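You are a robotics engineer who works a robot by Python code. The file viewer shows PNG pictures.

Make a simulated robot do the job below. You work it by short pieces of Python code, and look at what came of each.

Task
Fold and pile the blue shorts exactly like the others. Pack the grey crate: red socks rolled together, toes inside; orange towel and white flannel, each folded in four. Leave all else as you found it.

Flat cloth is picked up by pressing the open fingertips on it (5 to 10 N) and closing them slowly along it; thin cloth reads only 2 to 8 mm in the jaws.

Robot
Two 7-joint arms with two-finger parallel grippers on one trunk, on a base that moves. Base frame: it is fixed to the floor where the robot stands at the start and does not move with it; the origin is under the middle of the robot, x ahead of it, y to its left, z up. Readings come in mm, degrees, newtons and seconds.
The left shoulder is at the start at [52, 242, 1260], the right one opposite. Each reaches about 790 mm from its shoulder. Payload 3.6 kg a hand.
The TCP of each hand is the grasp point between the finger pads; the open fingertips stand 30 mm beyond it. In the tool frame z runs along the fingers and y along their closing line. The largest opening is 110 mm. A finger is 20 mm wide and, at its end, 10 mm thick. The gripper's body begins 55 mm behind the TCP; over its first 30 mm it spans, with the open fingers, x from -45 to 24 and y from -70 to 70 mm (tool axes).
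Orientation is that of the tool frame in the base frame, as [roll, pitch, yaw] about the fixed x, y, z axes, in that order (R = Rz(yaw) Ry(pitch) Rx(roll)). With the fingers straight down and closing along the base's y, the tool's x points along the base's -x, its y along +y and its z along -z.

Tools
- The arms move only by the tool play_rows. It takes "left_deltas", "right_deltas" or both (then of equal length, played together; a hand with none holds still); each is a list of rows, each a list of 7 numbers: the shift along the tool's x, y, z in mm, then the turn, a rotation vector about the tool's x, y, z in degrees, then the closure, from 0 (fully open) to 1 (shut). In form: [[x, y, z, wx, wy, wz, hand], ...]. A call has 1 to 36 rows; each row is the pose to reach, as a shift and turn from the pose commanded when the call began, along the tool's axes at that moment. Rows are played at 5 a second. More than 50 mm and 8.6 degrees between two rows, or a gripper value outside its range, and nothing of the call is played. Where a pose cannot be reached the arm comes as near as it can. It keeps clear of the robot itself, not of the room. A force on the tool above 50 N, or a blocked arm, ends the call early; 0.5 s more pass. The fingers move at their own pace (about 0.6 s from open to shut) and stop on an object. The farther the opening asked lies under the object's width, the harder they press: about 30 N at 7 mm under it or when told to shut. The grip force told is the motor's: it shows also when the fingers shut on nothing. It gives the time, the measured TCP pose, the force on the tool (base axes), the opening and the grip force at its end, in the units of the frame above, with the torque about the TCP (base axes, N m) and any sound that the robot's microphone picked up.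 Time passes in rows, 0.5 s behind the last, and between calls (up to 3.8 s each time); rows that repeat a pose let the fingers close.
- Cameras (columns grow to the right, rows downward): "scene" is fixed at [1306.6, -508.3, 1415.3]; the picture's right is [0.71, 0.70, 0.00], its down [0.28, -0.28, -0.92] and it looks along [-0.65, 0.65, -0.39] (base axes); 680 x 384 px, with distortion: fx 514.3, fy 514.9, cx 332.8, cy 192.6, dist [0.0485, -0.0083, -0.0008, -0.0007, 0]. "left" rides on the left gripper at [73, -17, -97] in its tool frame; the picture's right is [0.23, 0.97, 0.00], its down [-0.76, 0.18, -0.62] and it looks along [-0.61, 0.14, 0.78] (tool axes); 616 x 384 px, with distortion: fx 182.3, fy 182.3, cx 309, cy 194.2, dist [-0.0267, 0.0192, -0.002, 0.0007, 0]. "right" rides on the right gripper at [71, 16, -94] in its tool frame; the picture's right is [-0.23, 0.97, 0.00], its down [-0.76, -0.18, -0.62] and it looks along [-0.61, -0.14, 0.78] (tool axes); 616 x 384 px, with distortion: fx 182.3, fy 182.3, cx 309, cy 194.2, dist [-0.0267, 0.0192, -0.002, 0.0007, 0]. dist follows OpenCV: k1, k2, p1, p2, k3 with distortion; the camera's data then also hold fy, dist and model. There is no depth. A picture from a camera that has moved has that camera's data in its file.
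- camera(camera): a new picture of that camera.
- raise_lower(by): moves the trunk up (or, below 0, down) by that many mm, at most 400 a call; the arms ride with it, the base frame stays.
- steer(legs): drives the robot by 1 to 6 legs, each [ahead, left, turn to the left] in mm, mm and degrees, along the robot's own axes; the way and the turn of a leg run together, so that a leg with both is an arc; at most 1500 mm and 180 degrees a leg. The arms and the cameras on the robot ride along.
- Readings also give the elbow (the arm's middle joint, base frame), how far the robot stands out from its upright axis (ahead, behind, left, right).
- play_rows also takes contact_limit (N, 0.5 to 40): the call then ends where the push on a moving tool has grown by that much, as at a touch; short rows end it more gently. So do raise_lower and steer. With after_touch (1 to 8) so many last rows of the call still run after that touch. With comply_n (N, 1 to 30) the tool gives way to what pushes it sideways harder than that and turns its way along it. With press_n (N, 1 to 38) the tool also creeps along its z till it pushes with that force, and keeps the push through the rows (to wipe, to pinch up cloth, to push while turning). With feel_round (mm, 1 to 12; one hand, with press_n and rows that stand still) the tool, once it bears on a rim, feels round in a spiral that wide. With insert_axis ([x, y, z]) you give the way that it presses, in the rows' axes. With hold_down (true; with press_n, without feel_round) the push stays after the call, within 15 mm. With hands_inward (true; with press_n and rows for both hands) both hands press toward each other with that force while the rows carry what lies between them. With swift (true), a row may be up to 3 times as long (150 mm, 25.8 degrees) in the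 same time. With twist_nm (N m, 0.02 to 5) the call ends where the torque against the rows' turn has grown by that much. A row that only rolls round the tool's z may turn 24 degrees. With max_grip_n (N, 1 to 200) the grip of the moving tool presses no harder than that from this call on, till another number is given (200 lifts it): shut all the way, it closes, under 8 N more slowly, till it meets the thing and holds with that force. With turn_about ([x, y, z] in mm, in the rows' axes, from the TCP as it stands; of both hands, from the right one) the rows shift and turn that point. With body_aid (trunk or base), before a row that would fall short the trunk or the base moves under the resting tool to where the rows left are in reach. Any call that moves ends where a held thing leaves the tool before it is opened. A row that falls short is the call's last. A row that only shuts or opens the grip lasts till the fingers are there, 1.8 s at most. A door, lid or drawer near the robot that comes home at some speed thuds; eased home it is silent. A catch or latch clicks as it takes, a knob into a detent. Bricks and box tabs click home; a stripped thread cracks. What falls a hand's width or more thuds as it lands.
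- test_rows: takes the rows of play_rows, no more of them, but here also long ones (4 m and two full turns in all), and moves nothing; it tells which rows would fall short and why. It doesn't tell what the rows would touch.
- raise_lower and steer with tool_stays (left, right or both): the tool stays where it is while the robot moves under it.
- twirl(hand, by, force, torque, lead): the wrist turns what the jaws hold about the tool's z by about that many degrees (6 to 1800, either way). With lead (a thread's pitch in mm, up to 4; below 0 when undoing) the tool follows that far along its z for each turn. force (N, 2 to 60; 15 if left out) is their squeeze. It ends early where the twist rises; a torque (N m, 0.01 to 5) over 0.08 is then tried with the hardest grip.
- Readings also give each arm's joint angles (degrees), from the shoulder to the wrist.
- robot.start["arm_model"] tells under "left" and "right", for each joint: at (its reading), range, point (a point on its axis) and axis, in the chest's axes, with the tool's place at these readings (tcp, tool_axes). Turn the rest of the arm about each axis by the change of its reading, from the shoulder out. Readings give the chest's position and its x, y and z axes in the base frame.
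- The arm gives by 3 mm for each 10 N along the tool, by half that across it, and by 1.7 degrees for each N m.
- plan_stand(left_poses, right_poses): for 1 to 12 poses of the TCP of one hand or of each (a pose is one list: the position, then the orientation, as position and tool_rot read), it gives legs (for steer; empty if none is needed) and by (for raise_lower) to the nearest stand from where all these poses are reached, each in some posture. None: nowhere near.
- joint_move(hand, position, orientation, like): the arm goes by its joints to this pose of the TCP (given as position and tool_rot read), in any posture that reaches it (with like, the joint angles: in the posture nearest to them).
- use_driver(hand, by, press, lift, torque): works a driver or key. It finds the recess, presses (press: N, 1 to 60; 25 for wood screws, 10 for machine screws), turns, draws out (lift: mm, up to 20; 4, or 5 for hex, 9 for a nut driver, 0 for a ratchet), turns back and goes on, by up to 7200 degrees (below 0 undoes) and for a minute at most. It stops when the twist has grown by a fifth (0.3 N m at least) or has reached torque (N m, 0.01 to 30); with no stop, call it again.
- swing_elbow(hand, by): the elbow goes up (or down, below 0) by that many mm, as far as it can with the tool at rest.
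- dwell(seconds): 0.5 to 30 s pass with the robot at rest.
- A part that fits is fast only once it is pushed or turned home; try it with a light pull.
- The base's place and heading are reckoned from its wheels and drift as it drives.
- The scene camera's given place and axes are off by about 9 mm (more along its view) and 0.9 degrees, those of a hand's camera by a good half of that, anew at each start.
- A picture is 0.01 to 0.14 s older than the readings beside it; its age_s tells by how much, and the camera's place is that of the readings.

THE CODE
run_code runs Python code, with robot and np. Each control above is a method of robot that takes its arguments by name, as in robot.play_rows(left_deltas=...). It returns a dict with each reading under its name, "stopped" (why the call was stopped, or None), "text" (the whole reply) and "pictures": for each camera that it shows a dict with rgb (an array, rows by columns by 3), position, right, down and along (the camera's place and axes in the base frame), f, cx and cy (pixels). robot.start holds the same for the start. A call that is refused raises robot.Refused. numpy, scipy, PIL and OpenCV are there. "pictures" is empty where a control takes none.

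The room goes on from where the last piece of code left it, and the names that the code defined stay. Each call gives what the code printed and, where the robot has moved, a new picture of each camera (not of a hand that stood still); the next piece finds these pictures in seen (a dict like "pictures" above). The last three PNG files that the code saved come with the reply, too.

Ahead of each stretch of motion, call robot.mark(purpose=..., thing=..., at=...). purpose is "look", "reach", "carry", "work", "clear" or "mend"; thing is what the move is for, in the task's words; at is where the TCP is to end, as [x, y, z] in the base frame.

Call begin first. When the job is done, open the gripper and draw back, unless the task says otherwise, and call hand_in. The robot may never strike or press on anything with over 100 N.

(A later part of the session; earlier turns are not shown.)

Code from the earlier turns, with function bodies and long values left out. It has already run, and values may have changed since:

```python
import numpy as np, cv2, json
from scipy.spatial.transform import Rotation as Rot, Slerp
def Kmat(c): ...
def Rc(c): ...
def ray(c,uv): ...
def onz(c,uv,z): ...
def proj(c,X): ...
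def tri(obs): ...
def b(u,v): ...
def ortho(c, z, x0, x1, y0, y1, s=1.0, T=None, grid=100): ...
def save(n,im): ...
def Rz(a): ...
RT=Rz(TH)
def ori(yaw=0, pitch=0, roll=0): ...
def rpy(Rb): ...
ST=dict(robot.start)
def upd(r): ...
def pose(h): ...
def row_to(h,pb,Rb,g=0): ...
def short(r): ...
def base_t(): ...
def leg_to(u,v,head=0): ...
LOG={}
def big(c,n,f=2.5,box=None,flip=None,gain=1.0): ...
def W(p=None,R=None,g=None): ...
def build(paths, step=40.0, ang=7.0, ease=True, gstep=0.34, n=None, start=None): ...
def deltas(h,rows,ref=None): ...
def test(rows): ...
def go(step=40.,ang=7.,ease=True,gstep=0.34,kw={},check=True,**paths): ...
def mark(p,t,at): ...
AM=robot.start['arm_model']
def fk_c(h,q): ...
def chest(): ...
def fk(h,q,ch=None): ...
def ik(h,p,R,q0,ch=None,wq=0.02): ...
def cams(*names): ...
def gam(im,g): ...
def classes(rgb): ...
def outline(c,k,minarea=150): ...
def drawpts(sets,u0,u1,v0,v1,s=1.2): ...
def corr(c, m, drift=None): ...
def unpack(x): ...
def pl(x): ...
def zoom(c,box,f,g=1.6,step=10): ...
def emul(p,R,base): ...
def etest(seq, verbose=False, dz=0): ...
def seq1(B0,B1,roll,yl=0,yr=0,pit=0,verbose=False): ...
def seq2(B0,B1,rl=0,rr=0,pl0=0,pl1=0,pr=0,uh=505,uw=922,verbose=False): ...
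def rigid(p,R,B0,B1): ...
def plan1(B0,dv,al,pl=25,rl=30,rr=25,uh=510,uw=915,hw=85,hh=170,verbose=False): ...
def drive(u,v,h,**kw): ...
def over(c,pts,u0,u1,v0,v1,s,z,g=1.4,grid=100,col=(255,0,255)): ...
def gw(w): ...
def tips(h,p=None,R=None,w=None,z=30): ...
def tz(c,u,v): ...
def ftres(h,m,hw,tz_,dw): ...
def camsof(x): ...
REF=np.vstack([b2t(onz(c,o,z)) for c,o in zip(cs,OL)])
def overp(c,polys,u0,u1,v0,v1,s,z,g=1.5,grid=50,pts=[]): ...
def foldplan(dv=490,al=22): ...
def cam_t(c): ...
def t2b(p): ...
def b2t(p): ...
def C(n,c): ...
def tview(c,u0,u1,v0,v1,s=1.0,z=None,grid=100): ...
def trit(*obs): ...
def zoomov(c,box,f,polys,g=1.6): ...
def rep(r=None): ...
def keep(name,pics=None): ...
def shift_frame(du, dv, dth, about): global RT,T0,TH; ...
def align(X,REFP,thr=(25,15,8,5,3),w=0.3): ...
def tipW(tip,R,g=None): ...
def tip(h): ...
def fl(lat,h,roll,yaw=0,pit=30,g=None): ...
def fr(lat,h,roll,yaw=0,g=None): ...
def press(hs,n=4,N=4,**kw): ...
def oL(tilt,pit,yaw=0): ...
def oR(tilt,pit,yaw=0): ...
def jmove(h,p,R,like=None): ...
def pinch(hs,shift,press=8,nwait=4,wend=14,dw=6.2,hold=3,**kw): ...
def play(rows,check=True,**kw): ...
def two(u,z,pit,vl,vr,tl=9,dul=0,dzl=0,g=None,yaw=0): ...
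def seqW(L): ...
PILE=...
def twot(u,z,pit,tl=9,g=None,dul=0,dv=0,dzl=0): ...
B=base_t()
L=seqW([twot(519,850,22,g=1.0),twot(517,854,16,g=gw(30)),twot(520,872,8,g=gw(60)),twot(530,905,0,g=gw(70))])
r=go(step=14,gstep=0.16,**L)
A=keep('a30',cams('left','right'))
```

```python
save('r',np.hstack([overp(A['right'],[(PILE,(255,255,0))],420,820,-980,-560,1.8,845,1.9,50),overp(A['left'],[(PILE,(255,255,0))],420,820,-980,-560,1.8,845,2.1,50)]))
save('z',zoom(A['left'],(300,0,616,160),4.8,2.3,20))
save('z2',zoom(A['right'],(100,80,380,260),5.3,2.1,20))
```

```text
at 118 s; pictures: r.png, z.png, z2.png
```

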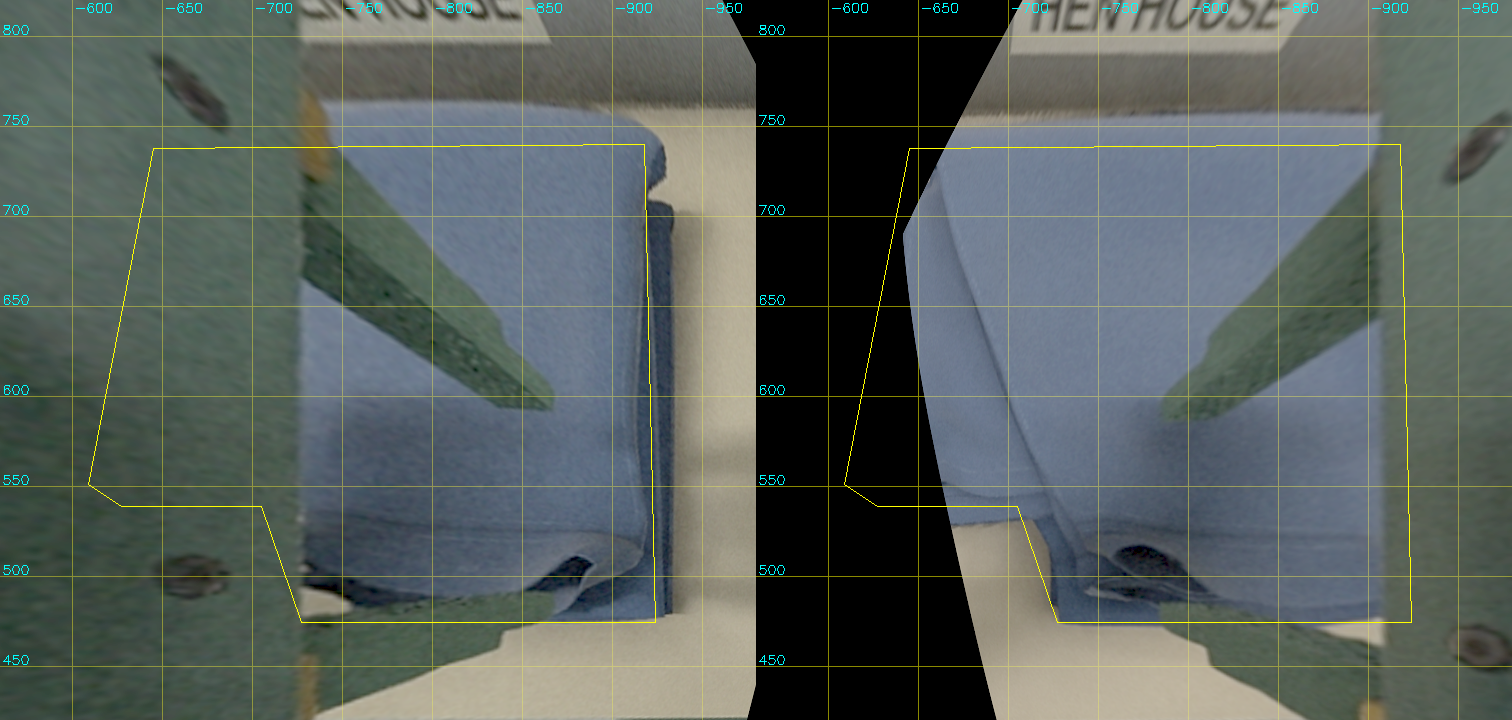

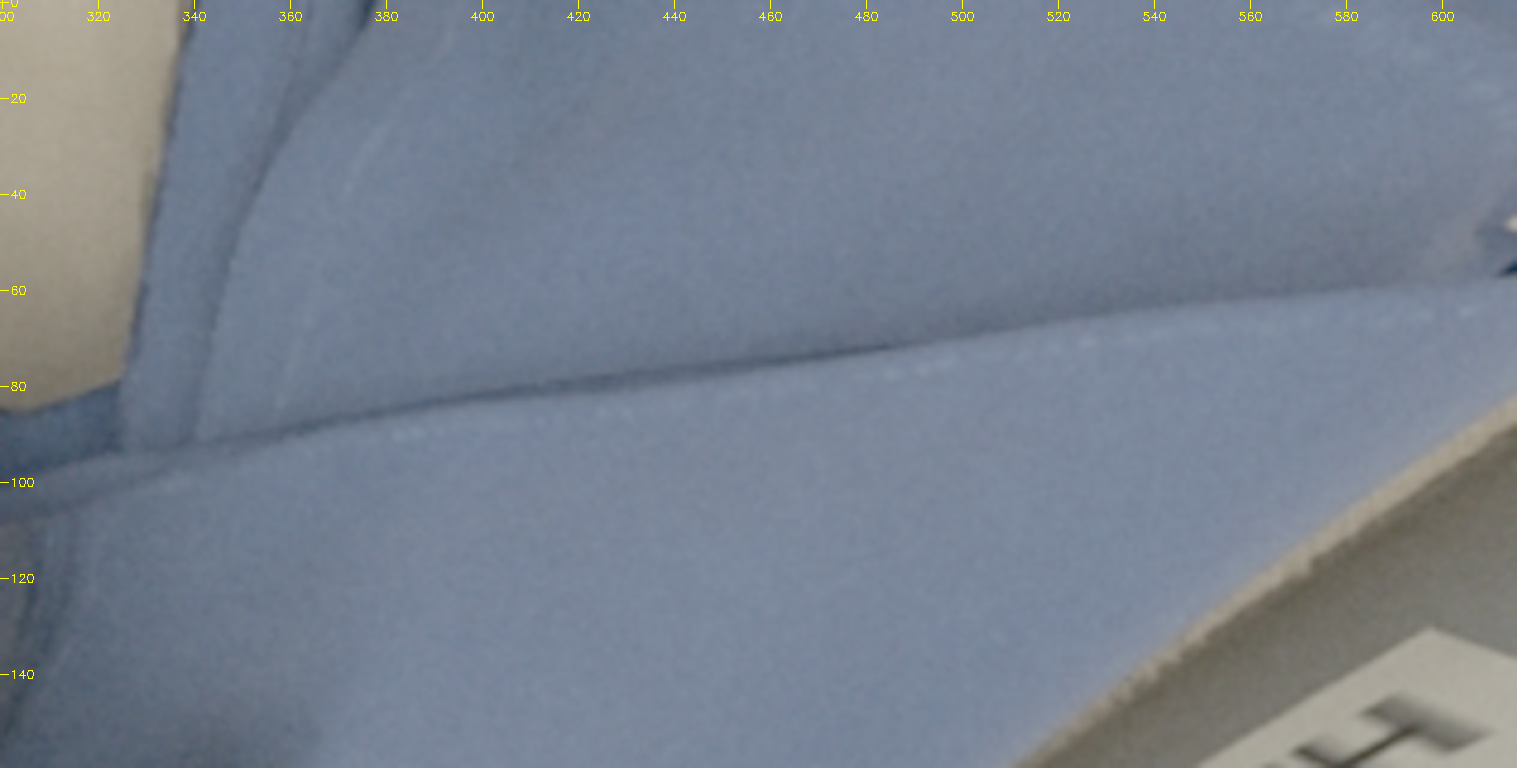

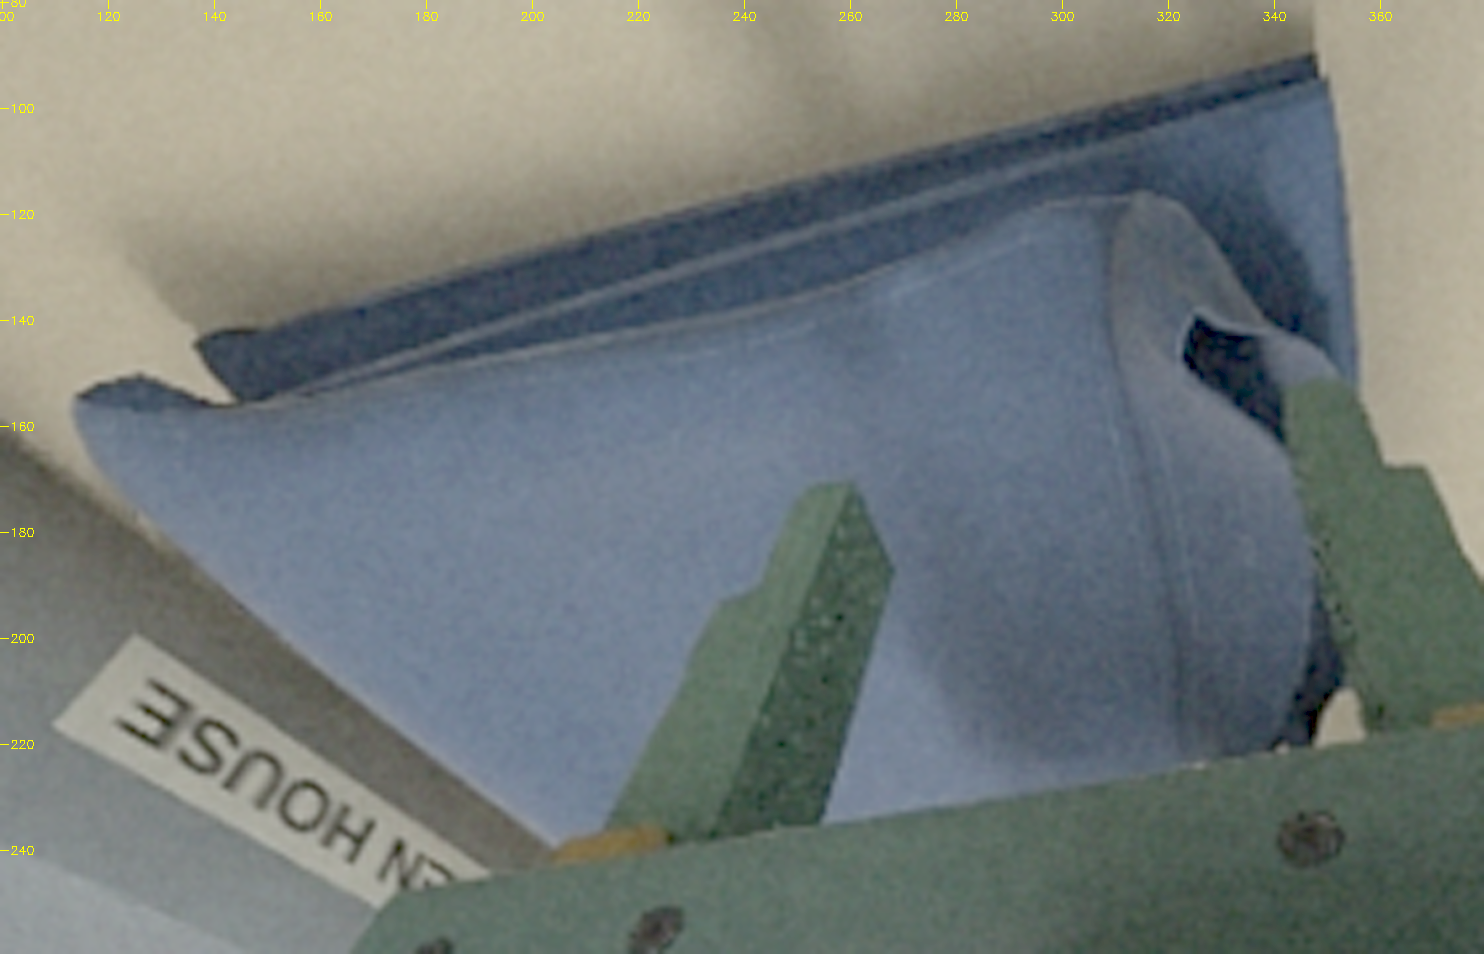

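```python
VL,VR=-752.,-899.
L=seqW([twot(512,872,0),twot(503,853,0),twot(478,849,0),twot(456,843,0)])
mark('work','blue shorts',L['right'][-1][0])
r=go(step=12,kw=dict(),**L); rep(r)
r=press(['left','right'],7,6); rep(r)
A=keep('a31',cams('left','right'))
save('z',np.hstack([zoom(A['left'],(270,20,510,230),3.2,2.2,20),zoom(A['right'],(130,60,370,270),3.2,2.0,20)]))
```

```text
stopped: None t 120.5 []
left [ 456.5 -747.   873.4] z [ 0.01 -0.16 -0.99] y [1.   0.   0.01] F [ 2.  -0.4  2.6] w 69.1 gf 0.5 J [41, 26, -64, 109, 84, -112, 14]
right [ 456.3 -903.3  873.3] z [ 0.    0.16 -0.99] y [-1.    0.01 -0.  ] F [ 1.4 -0.4  2. ] w 68.9 gf 0.8 J [53, 33, -79, 110, 85, -97, 14]
base [  88.4 -818.     0.1] chest [ 122. -818. 1262.]
stopped: None t 122.1 []
left [ 456.7 -747.4  872.2] z [ 0.01 -0.16 -0.99] y [1.   0.01 0.01] F [1.3 1.8 8.4] w 68.9 gf 0.4 J [41, 26, -64, 108, 83, -111, 14]
right [ 455.9 -902.5  871.8] z [ 0.01  0.15 -0.99] y [-1.    0.01 -0.01] F [ 1.5 -1.2  5.2] w 68.9 gf 0.8 J [53, 33, -79, 110, 85, -97, 14]
base [  88.4 -818.     0.1] chest [ 122. -818. 1262.]
at 122 s; pictures: scene, right, left, z.png
```

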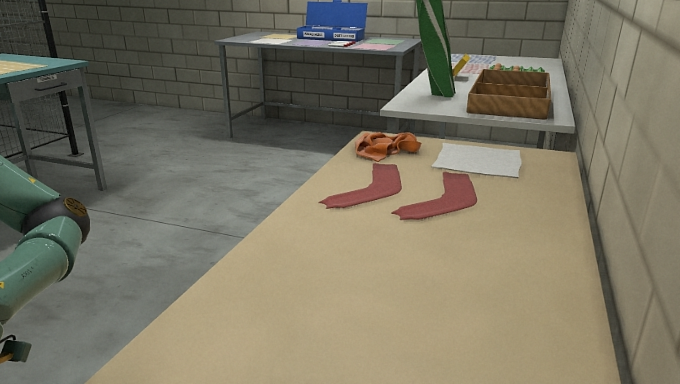

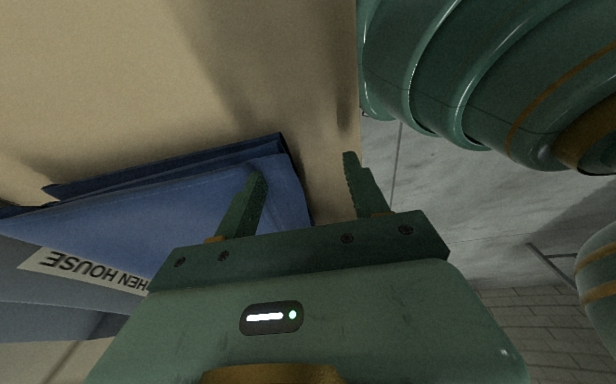

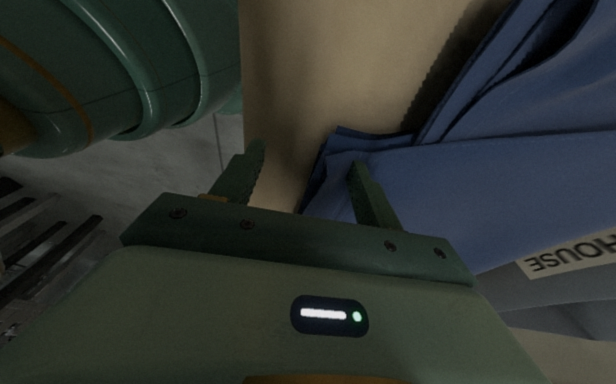

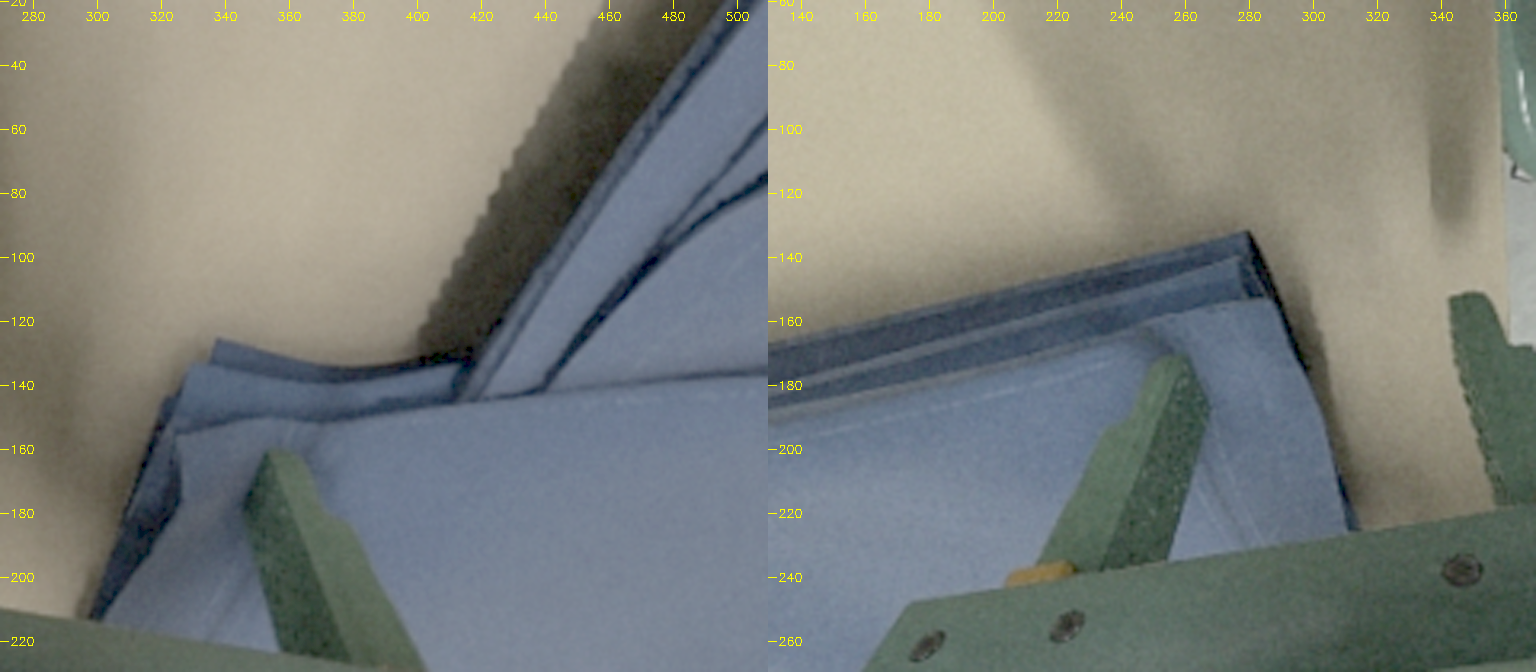

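```python
mark('clear','blue shorts',[560,-930,1050])
r=go(step=36,ang=8,left=[W([457,-745,915]),W([540,-660,1045],ori(-50,0),gw(46))],right=[W([457,-905,915]),W([560,-930,1050],ori(75,0),gw(46))]); rep(r)
A=keep('a32',cams('left','right'))
save('r',np.hstack([overp(A['right'],[(PILE,(255,255,0))],420,820,-980,-560,1.8,846,1.9,50),overp(A['left'],[(PILE,(255,255,0))],420,820,-980,-560,1.8,846,2.1,50)]))
```

```text
stopped: None t 124.7 []
left [ 541.8 -661.1 1041.2] z [-0.01  0.   -1.  ] y [ 0.77  0.64 -0.01] F [ 0.1 -0.4  0.1] w 47.0 gf 0.1 J [74, 35, -69, 105, 123, -129, 61]
right [ 562.5 -930.3 1045. ] z [-0.01  0.01 -1.  ] y [-0.97  0.25  0.01] F [-0.1  0.5  0.1] w 47.7 gf 0.0 J [84, 29, -80, 98, 121, -118, 32]
base [  88.4 -818.     0.1] chest [ 122. -818. 1263.]
at 125 s; pictures: scene, right, left, r.png
```

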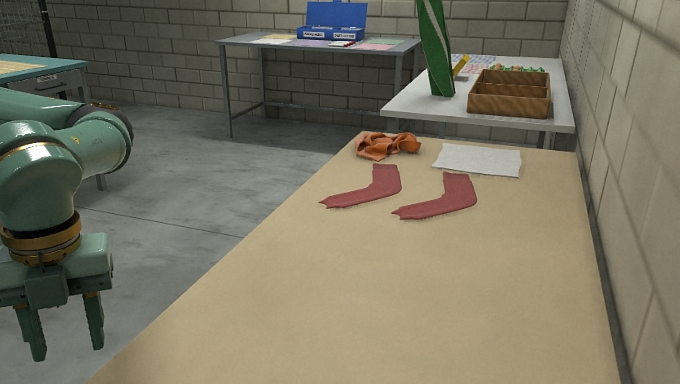

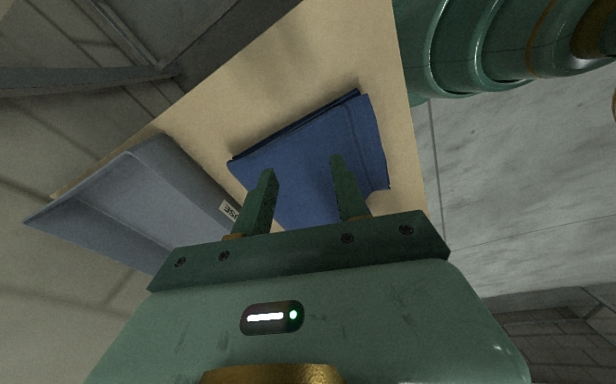

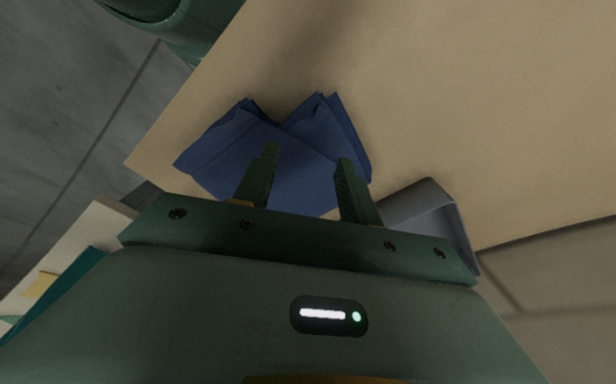

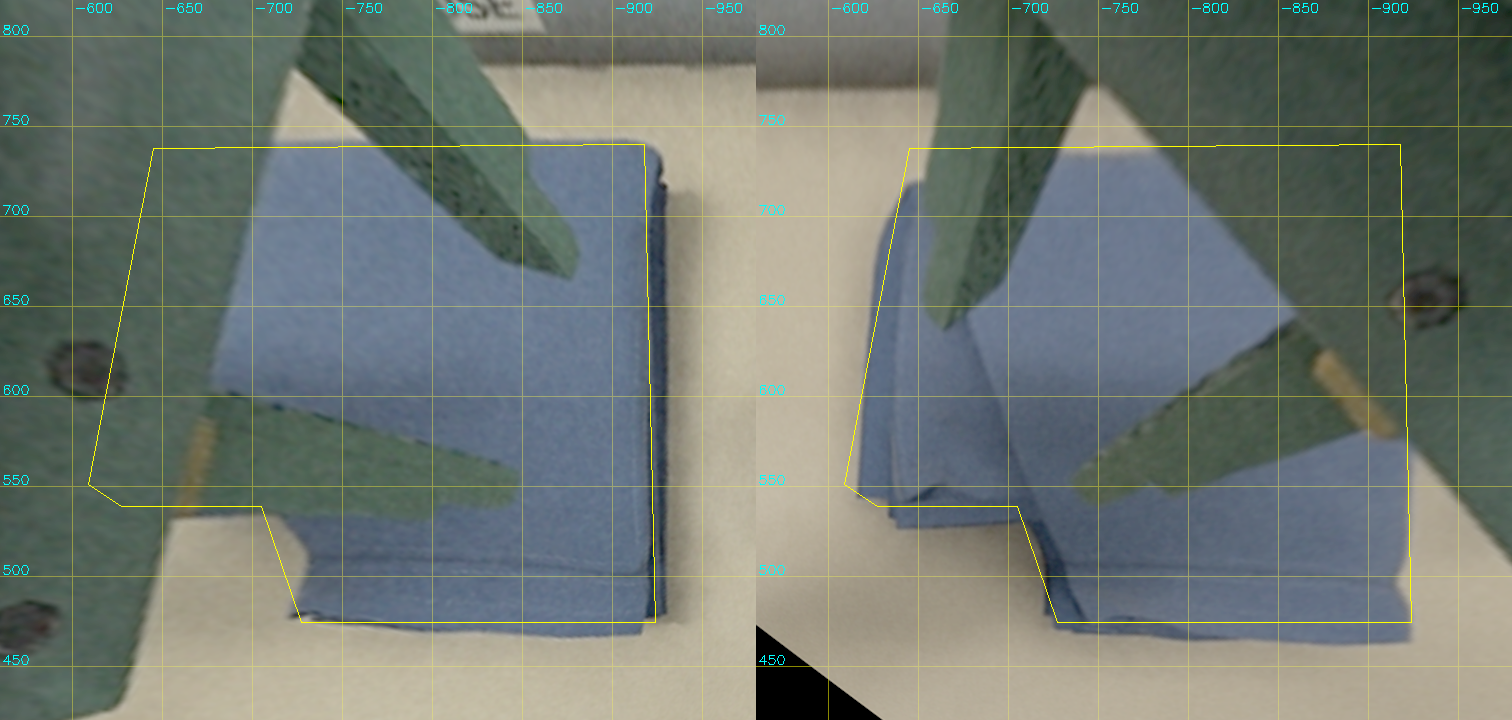

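```python
m=AM['left']; ax=np.array(m['axis'])
def axes(h,q):
    m=AM[h]; R=np.eye(3); out=[]
    for i in range(7):
        a=np.array(m['axis'][i]); a=a/np.linalg.norm(a); out.append(R@a); R=R@Rot.from_rotvec(a*np.radians(q[i]-m['at'][i])).as_matrix()
    return np.array(out)
for j6 in (-6,-3,0,3,6):
    a=axes('left',[60,40,-80,90,0,j6,0]); print(j6,np.degrees(np.arccos(np.clip(a[4]@a[6],-1,1))).round(1))
for j5 in (-160,-80,0,80,160):
    p,R,pts=fk_c('left',[60,40,-80,90,j5,0,0]); print(j5,p.round(1),R[:,2].round(3),R[:,0].round(2),pts[3].round(),pts[5].round())
for j7 in (-160,0,80,160):
    p,R,pts=fk_c('left',[60,40,-80,90,0,0,j7]); print('j7',j7,p.round(1),R[:,2].round(3),R[:,0].round(2))
print(crate:=trit((A['right'],(22,222)),(LOG['a23']['right'],(166,33))))
```

```text
-6 5.2
-3 2.6
0 0.0
3 2.6
6 5.2
-160 [ 568.1   78.2 -214.5] [ 0.635 -0.754 -0.166] [-0.49 -0.56  0.67] [ 245.  420. -124.] [ 447.  222. -183.]
-80 [ 568.1   78.2 -214.6] [ 0.635 -0.754 -0.166] [0.5  0.24 0.83] [ 245.  420. -124.] [ 447.  222. -183.]
0 [ 568.    78.1 -214.5] [ 0.635 -0.754 -0.166] [ 0.66  0.64 -0.38] [ 245.  420. -124.] [ 447.  222. -183.]
80 [ 568.    78.1 -214.4] [ 0.635 -0.754 -0.166] [-0.27 -0.02 -0.96] [ 245.  420. -124.] [ 447.  222. -183.]
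160 [ 568.1   78.2 -214.4] [ 0.635 -0.754 -0.166] [-0.76 -0.65  0.05] [ 245.  420. -124.] [ 447.  222. -183.]
j7 -160 [ 568.    78.1 -214.5] [ 0.635 -0.754 -0.166] [-0.49 -0.56  0.67]
j7 0 [ 568.    78.1 -214.5] [ 0.635 -0.754 -0.166] [ 0.66  0.64 -0.38]
j7 80 [ 568.    78.1 -214.5] [ 0.635 -0.754 -0.166] [-0.27 -0.02 -0.96]
j7 160 [ 568.    78.1 -214.5] [ 0.635 -0.754 -0.166] [-0.76 -0.65  0.05]
(array([ 1150.7, -1020.8,   891. ]), [[0.2, 0.1], [-0.1, -0.1]])
at 125 s; pictures: none, as the robot has not moved
```

```python
mark('reach','red socks',[700,220,1045])
r=drive(225,335,0); rep(r)
A=keep('a33',cams('left','right'))
for h in A:
    X=onz(A[h],outline(A[h],'red'),805.6); print(h,align(X,REF,thr=(40,25,15,8,5,3)))
save('r',np.hstack([over(A['left'],REF[::2],380,1000,100,950,0.9,805.6),over(A['right'],REF[::2],380,1000,100,950,0.9,805.6)]))
```

```text
leg [ 137.6 1152.9   -0.1]
stopped: None t 131.0 []
left [ 679.3  484.6 1041.1] z [-0.01  0.   -1.  ] y [ 0.77  0.63 -0.01] F [0.2 0.2 0.1] w 47.0 gf 0.1 J [74, 35, -69, 105, 123, -129, 61]
right [ 698.2  215.3 1045. ] z [-0.01  0.01 -1.  ] y [-0.97  0.26  0.01] F [ 0.   0.  -0.1] w 47.7 gf 0.1 J [84, 29, -80, 98, 121, -118, 32]
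base [227.  329.   -0.2] chest [ 259.  331. 1263.]
left (array([ 4.60026216, -3.91328148, -0.32879465]), array([660.4874843 , 412.16657136]), np.int64(558), 564)
right (array([-1.29043369, -5.49203596, -0.55722148]), array([640.39921469, 312.02966324]), np.int64(416), 430)
at 131 s; pictures: scene, right, left, r.png
```

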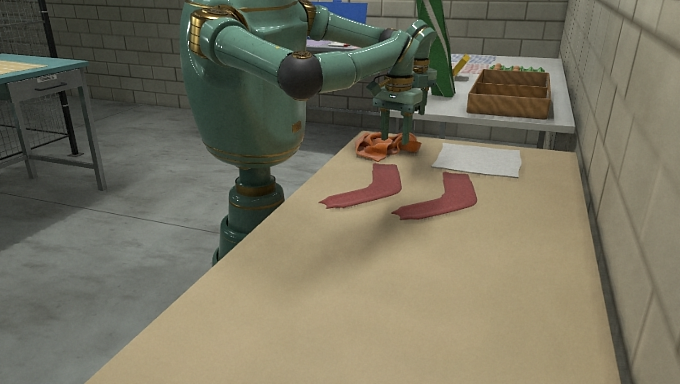

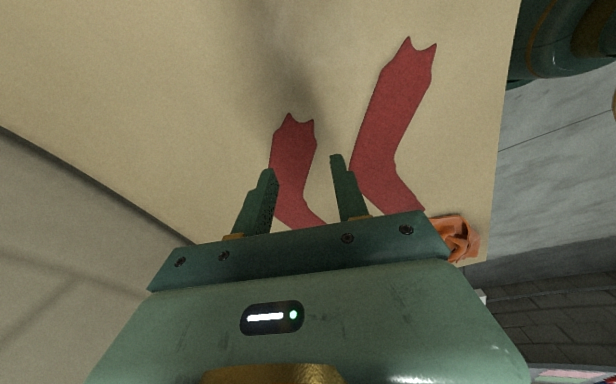

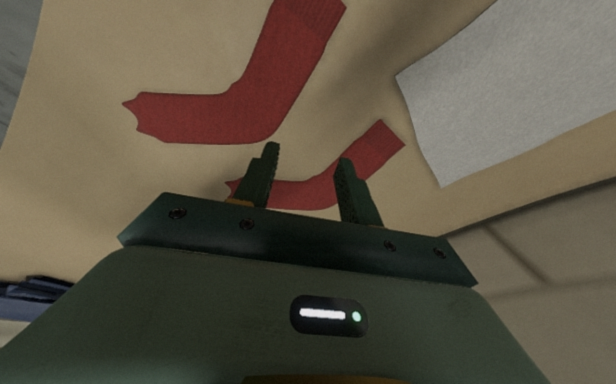

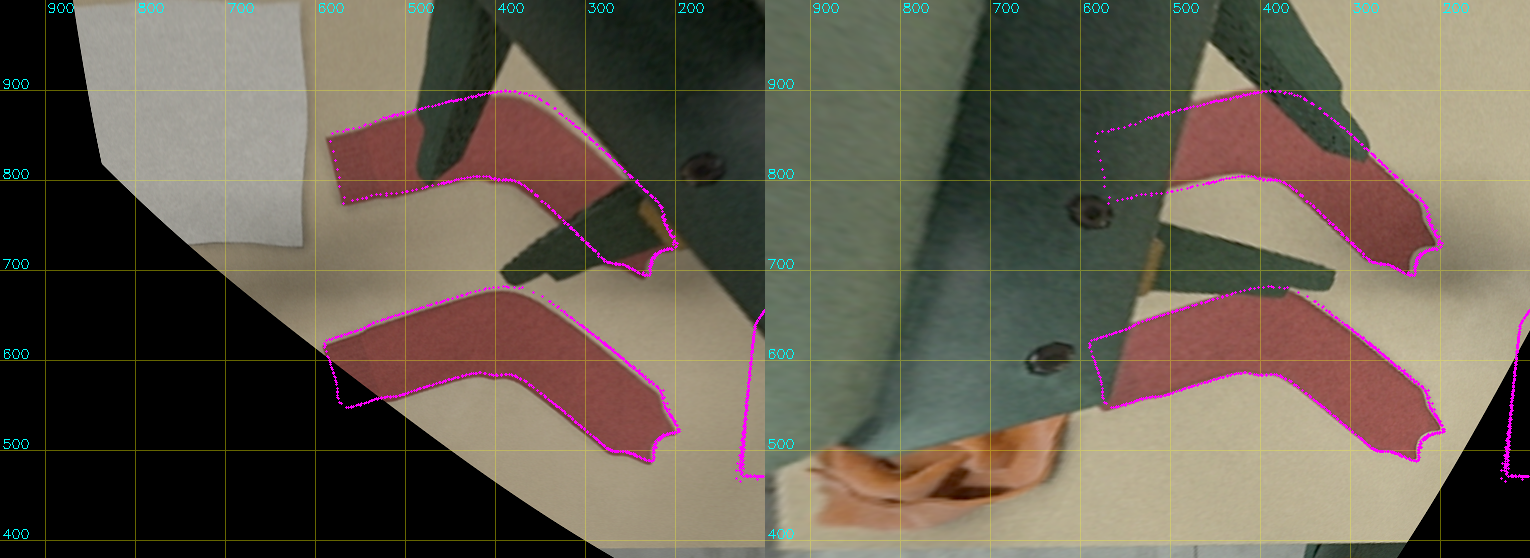

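```python
shift_frame(1.8,-4.7,-0.4,[650,360])
SK=REF[REF[:,1]>180]; side=SK[:,0]>690+0*SK[:,1]; S2=SK[side]; S1=SK[~side]
q,ab,n,N=align(S2+[-213,0,0],S1,w=0.05); print(q,ab,n,N)
def s21(p): p=np.array(p,float).copy(); p[:2]=(p[:2]+[-213,0]-ab)@Rz(np.radians(q[2]))[:2,:2].T+ab+q[:2]; return p
DQ=q[2]
d1=np.array([np.cos(np.radians(50)),np.sin(np.radians(50)),0]); d2=np.array([np.cos(np.radians(103)),np.sin(np.radians(103)),0])
PT=np.array([735,250,0.]); PC=np.array([822,545,0.])
RB=ori(140); RA=ori(13)
print(RB[:,1],d1,RA[:,1],d2)
A=keep('a33b',cams('left','right'))
save('r',overp(A['left'],[(t,(255,255,0)) for t in tips('left',PC,RA,44)+tips('right',PT,RB,44)+tips('left',s21(PC),RA,44)+tips('right',s21(PT),RB,44)],450,950,150,650,2,805.6,pts=REF[::2]))
rows=build(dict(left=[W(PC+[-40,-15,930],ori(-5,8)),W(PC+[0,0,842],RA)],right=[W(PT+[-10,-8,930],ori(122)),W(PT+[0,0,842],RB)]),ang=8); print(test(rows))
```

```text
[-0.18731926  1.6931884   3.88767334] [576.0040635  333.35703352] 928 932
[-0.64278761 -0.76604444  0.        ] [0.64278761 0.76604444 0.        ] [-0.22495105  0.97437006  0.        ] [-0.22495105  0.97437006  0.        ]
every row is in reach
at 131 s; pictures: scene, r.png
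```

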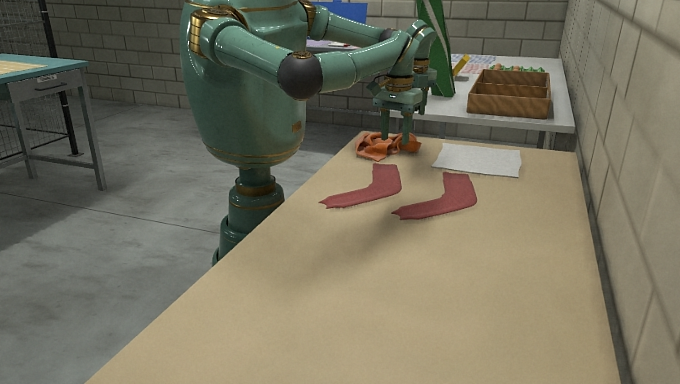

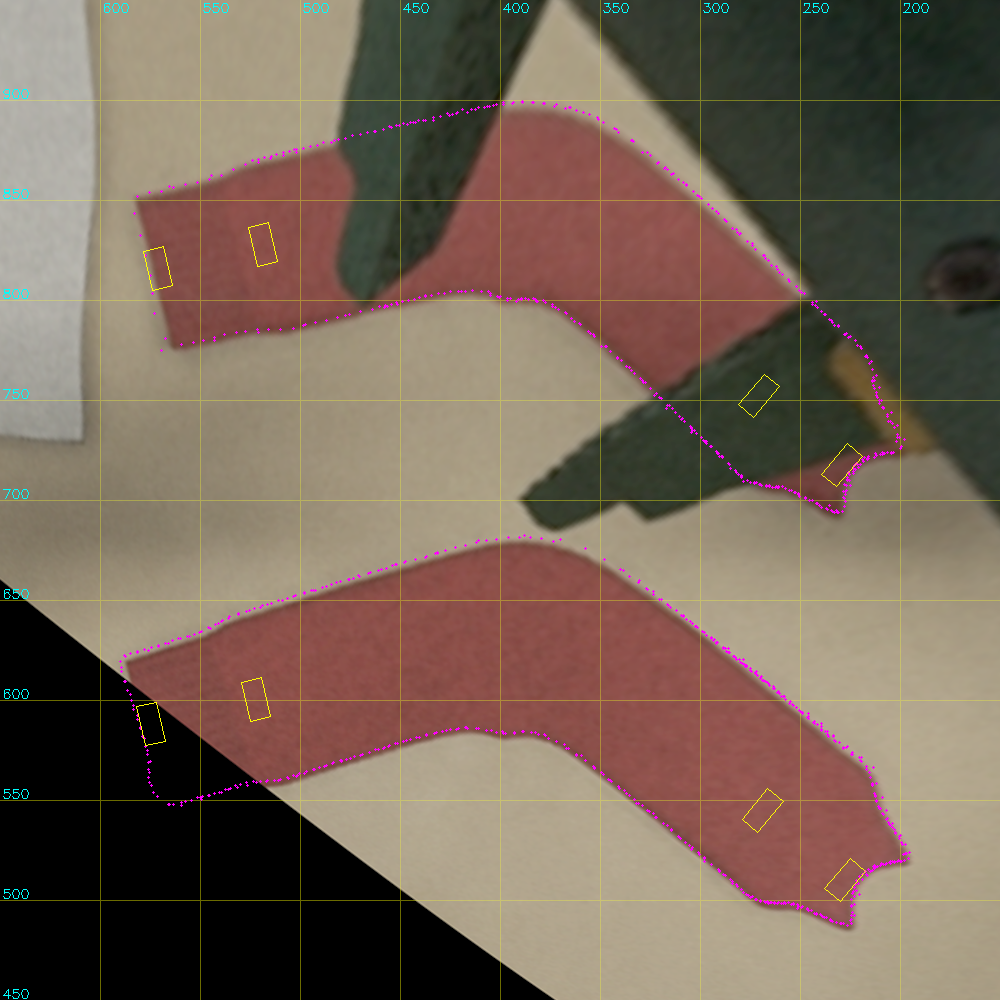

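```python
PT=PT+4*d1+[2,-1,0]; PC=PC-4*d2; RA=ori(13,12)
mark('reach','red socks',PT+[0,0,842])
r=go(ang=8,step=34,left=[W(PC+[-40,-15,930],ori(-5,8),gw(44)),tipW(PC+[0,0,835],RA),tipW(PC+[0,0,814],RA)],right=[W(PT+[-10,-8,930],ori(122),gw(44)),tipW(PT+[0,0,833],RB),tipW(PT+[0,0,812],RB)]); rep(r)
A=keep('a34',cams('left','right'))
save('z',np.hstack([zoom(A['left'],(230,70,390,230),4.7,1.7,20),zoom(A['right'],(220,90,380,250),4.7,1.5,20)]))
```

```text
stopped: None t 133.7 []
left [816.2 539.3 843.1] z [ 0.2   0.05 -0.98] y [-0.23  0.97  0.  ] F [-0.1 -0.2  0.2] w 43.9 gf 0.0 J [57, 22, -63, 60, 71, -87, 73]
right [739.7 252.  842.1] z [ 0.  0. -1.] y [-0.64 -0.77 -0.  ] F [-0.2  0.3  0.2] w 44.6 gf 0.0 J [60, 11, -73, 64, 85, -99, -60]
base [228.5 327.1  -0.5] chest [ 260.  329. 1262.]
at 134 s; pictures: scene, right, left, z.png
```

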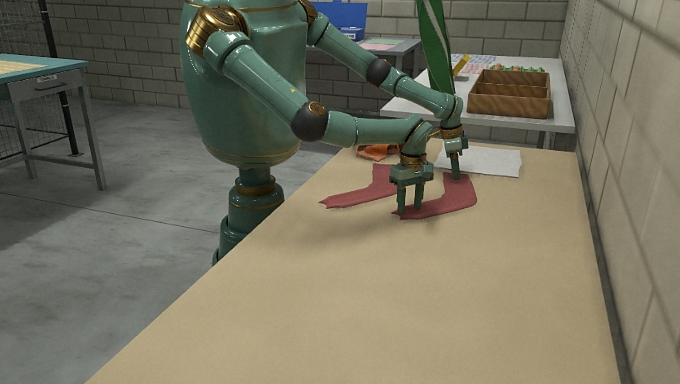

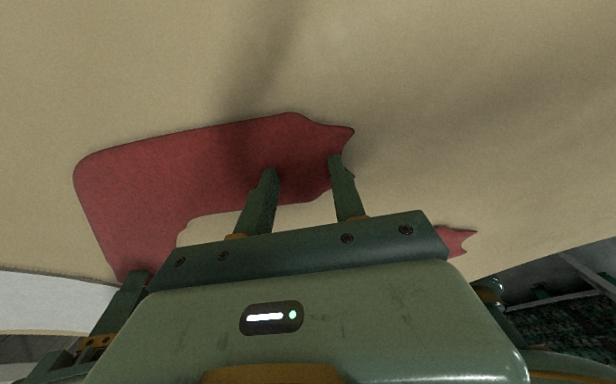

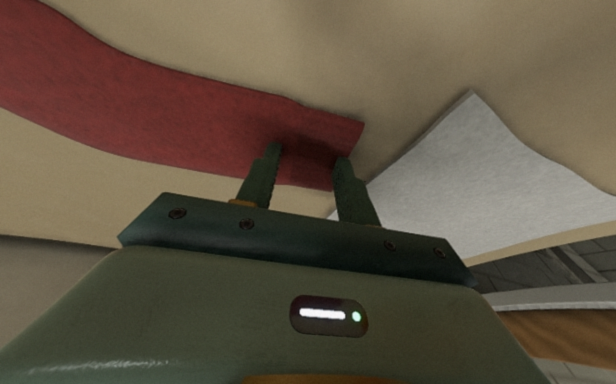

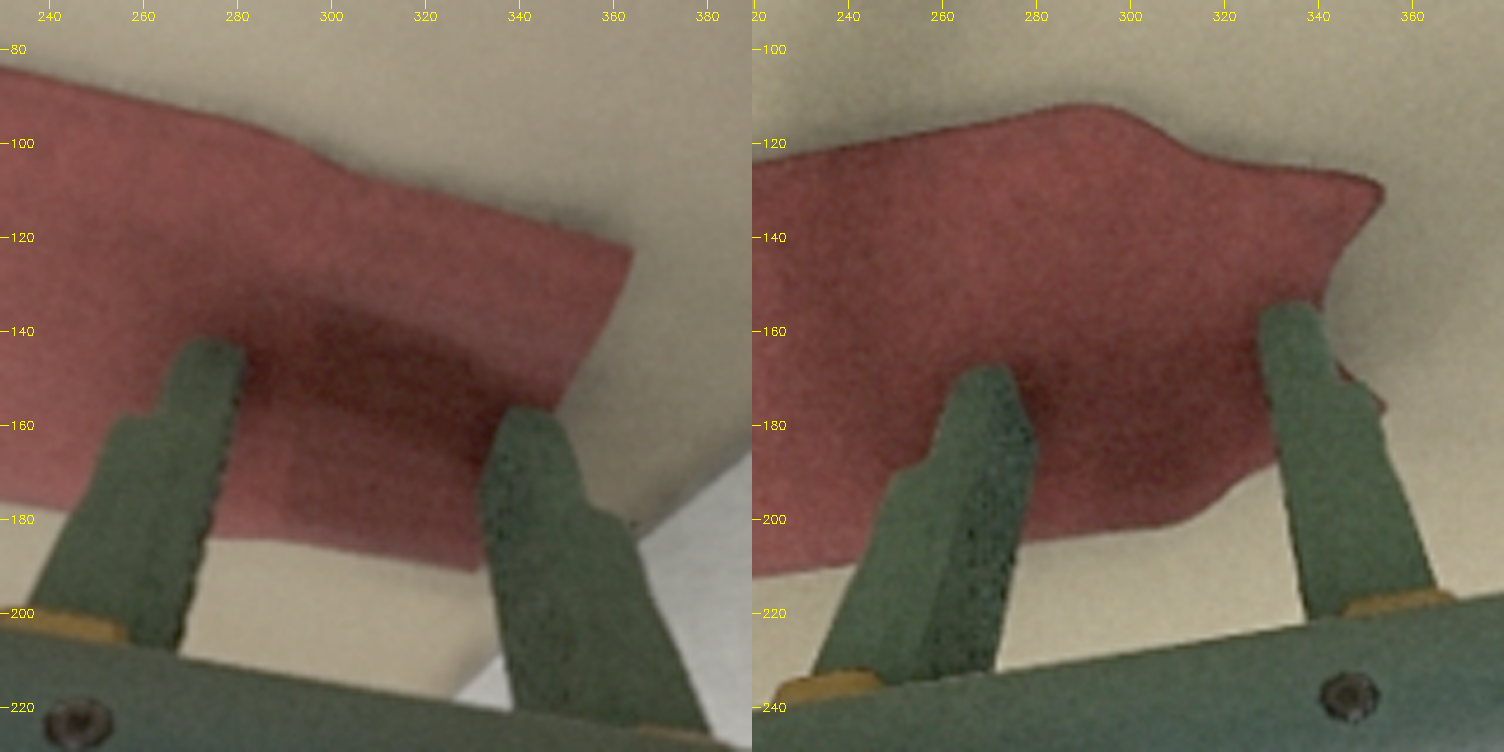

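```python
def deltas(h,rows,ref=None):
    p0,R0_=ref if ref is not None else pose(h)
    F=np.array(ST[h+'_wrist_force'])@RT
    if ref is None and F[2]>2.5: p0=p0-np.array([0,0,0.42*F[2]])
    return [[float(x) for x in list(R0_.T@(p-p0))+list(Rot.from_matrix(R0_.T@R).as_rotvec(degrees=True))+[g]] for p,R,g in rows]
mark('work','red socks',PT+17*d1+[0,0,837])
r=pinch(['left','right'],dict(left=-17*d2,right=17*d1),press=7,nwait=4,wend=13); rep(r)
tl_,tr_=tip('left'),tip('right'); D=Rz(np.radians(DQ)); el,er=s21(tl_),s21(tr_); print(tl_,tr_,el,er)
mark('carry','red socks',er+[0,0,75])
r=go(step=24,left=[tipW(tl_+[-25,-3,50],RA),tipW((tl_+el)/2+[-10,-4,70],D@RA),tipW(el+[8,-2,45],D@RA)],right=[tipW(tr_+[-25,3,50],RB),tipW((tr_+er)/2+[-10,4,70],D@RB),tipW(er+[8,2,45],D@RB)]); rep(r)
A=keep('a35',cams('left','right','scene'))
save('s',zoom(A['scene'],(300,120,480,240),7,1.5,20))
```

```text
stopped: None t 141.1 []
left [822.3 523.2 837.2] z [ 0.21  0.04 -0.98] y [-0.23  0.97 -0.  ] F [-1.5  0.7  6.9] w 4.0 gf 10.1 J [58, 19, -63, 56, 70, -85, 72]
right [750.  265.6 836.3] z [ 0.  0. -1.] y [-0.64 -0.77 -0.  ] F [-1.  -1.2  7.7] w 4.3 gf 10.0 J [60, 6, -73, 56, 84, -96, -64]
base [228.6 327.   -0.6] chest [ 259.  329. 1262.]
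[828.50951516 524.55895503 807.88881134] [750.09093313 265.68589856 806.30018277] [602.26767556 528.49066168 807.88881134] [541.58130402 264.89647038 806.30018277]
stopped: None t 144.0 []
left [603.9 525.5 883.4] z [ 0.19  0.06 -0.98] y [-0.29  0.96 -0.  ] F [ 0.  -0.1 -0.1] w 3.8 gf 10.2 J [42, 46, -68, 121, 75, -110, 120]
right [550.  266.6 882.2] z [-0.   -0.01 -1.  ] y [-0.59 -0.8   0.01] F [ 0.2  0.5 -0.5] w 4.3 gf 10.4 J [56, 24, -85, 114, 90, -114, -20]
base [228.6 327.   -0.5] chest [ 260.  329. 1262.]
at 144 s; pictures: scene, right, left, s.png
```

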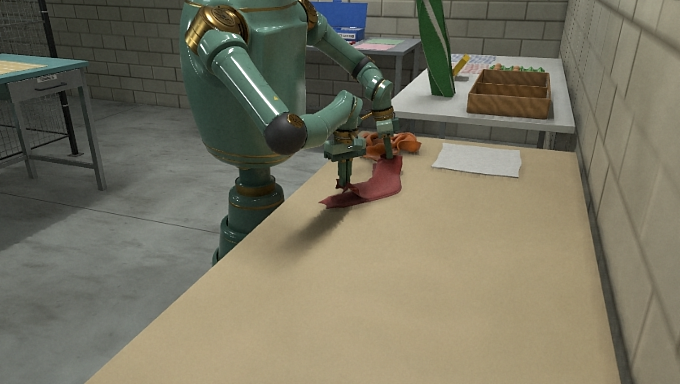

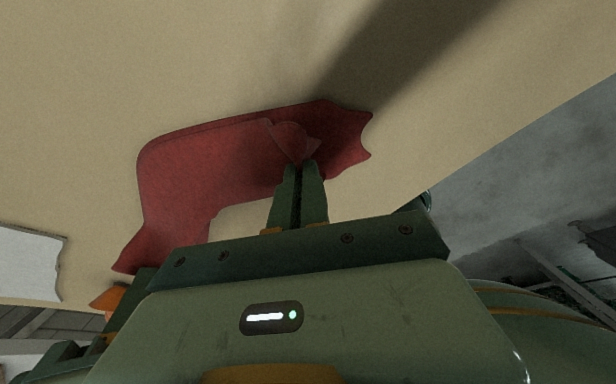

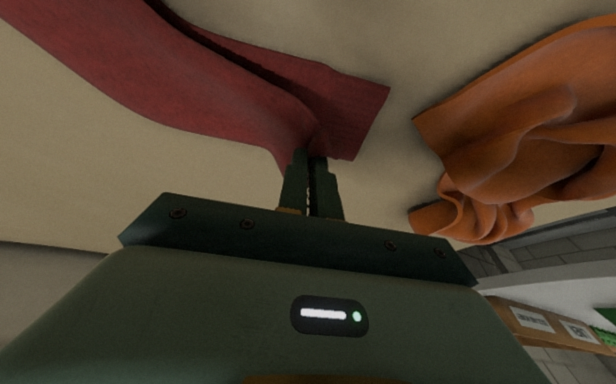

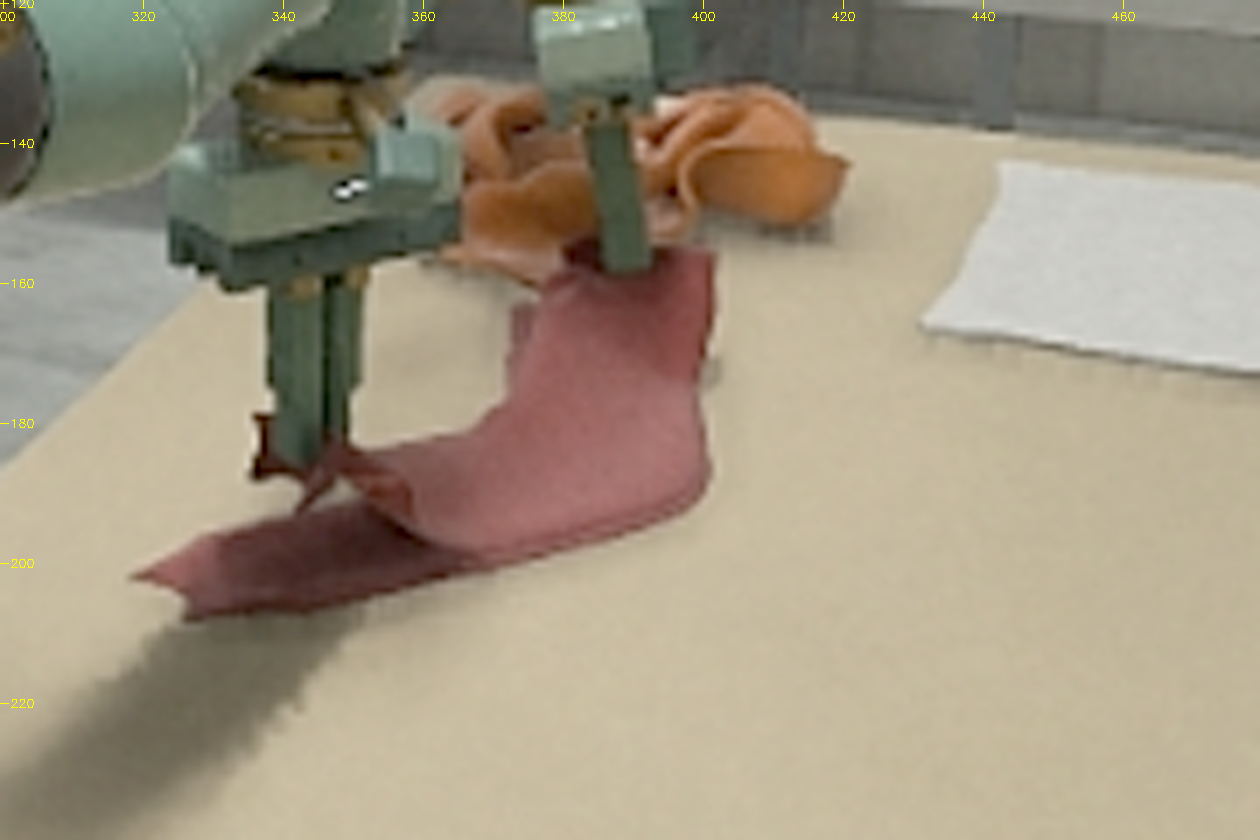

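```python
RA2=D@RA; RB2=D@RB; d1=D@d1; d2=D@d2
e1=er+5*d1; e1[2]=814; e2=el+[0,0,0]; e2[2]=816
mark('carry','red socks',e1+[0,0,30])
r=go(step=14,left=[tipW(e2,RA2)],right=[tipW(e1,RB2)])
mark('clear','red socks',e1-26*d1+[0,0,36])
r=go(step=16,gstep=0.17,left=[tipW(e2+20*d2+[0,0,4],RA2,gw(48)),tipW(e2+20*d2+[0,0,60],RA2)],right=[tipW(e1-20*d1+[0,0,4],RB2,gw(48)),tipW(e1-27*d1+[0,0,8],RB2,gw(60))]); rep(r)
A=keep('a36',cams('left','right','scene'))
save('z',zoom(A['right'],(230,90,400,230),7,1.6,20))
save('r',np.hstack([overp(A['right'],[(t,(255,255,0)) for t in tips('right')],460,620,170,330,4,808,1.6,20,REF),overp(A['left'],[],460,780,320,640,2,808,1.7,50,REF)]))
```

```text
stopped: None t 147.3 []
left [590.6 545.4 905.3] z [ 0.2   0.06 -0.98] y [-0.29  0.96  0.01] F [-0.2 -0.1  0. ] w 47.9 gf 0.0 J [43, 51, -66, 127, 78, -112, 122]
right [529.3 247.  852. ] z [-0.    0.01 -1.  ] y [-0.59 -0.81 -0.01] F [ 0.   0.  -0.5] w 59.2 gf 0.0 J [50, 29, -85, 116, 82, -110, -24]
base [228.6 327.   -0.5] chest [ 260.  329. 1263.]
at 147 s; pictures: scene, right, left, z.png, r.png
```

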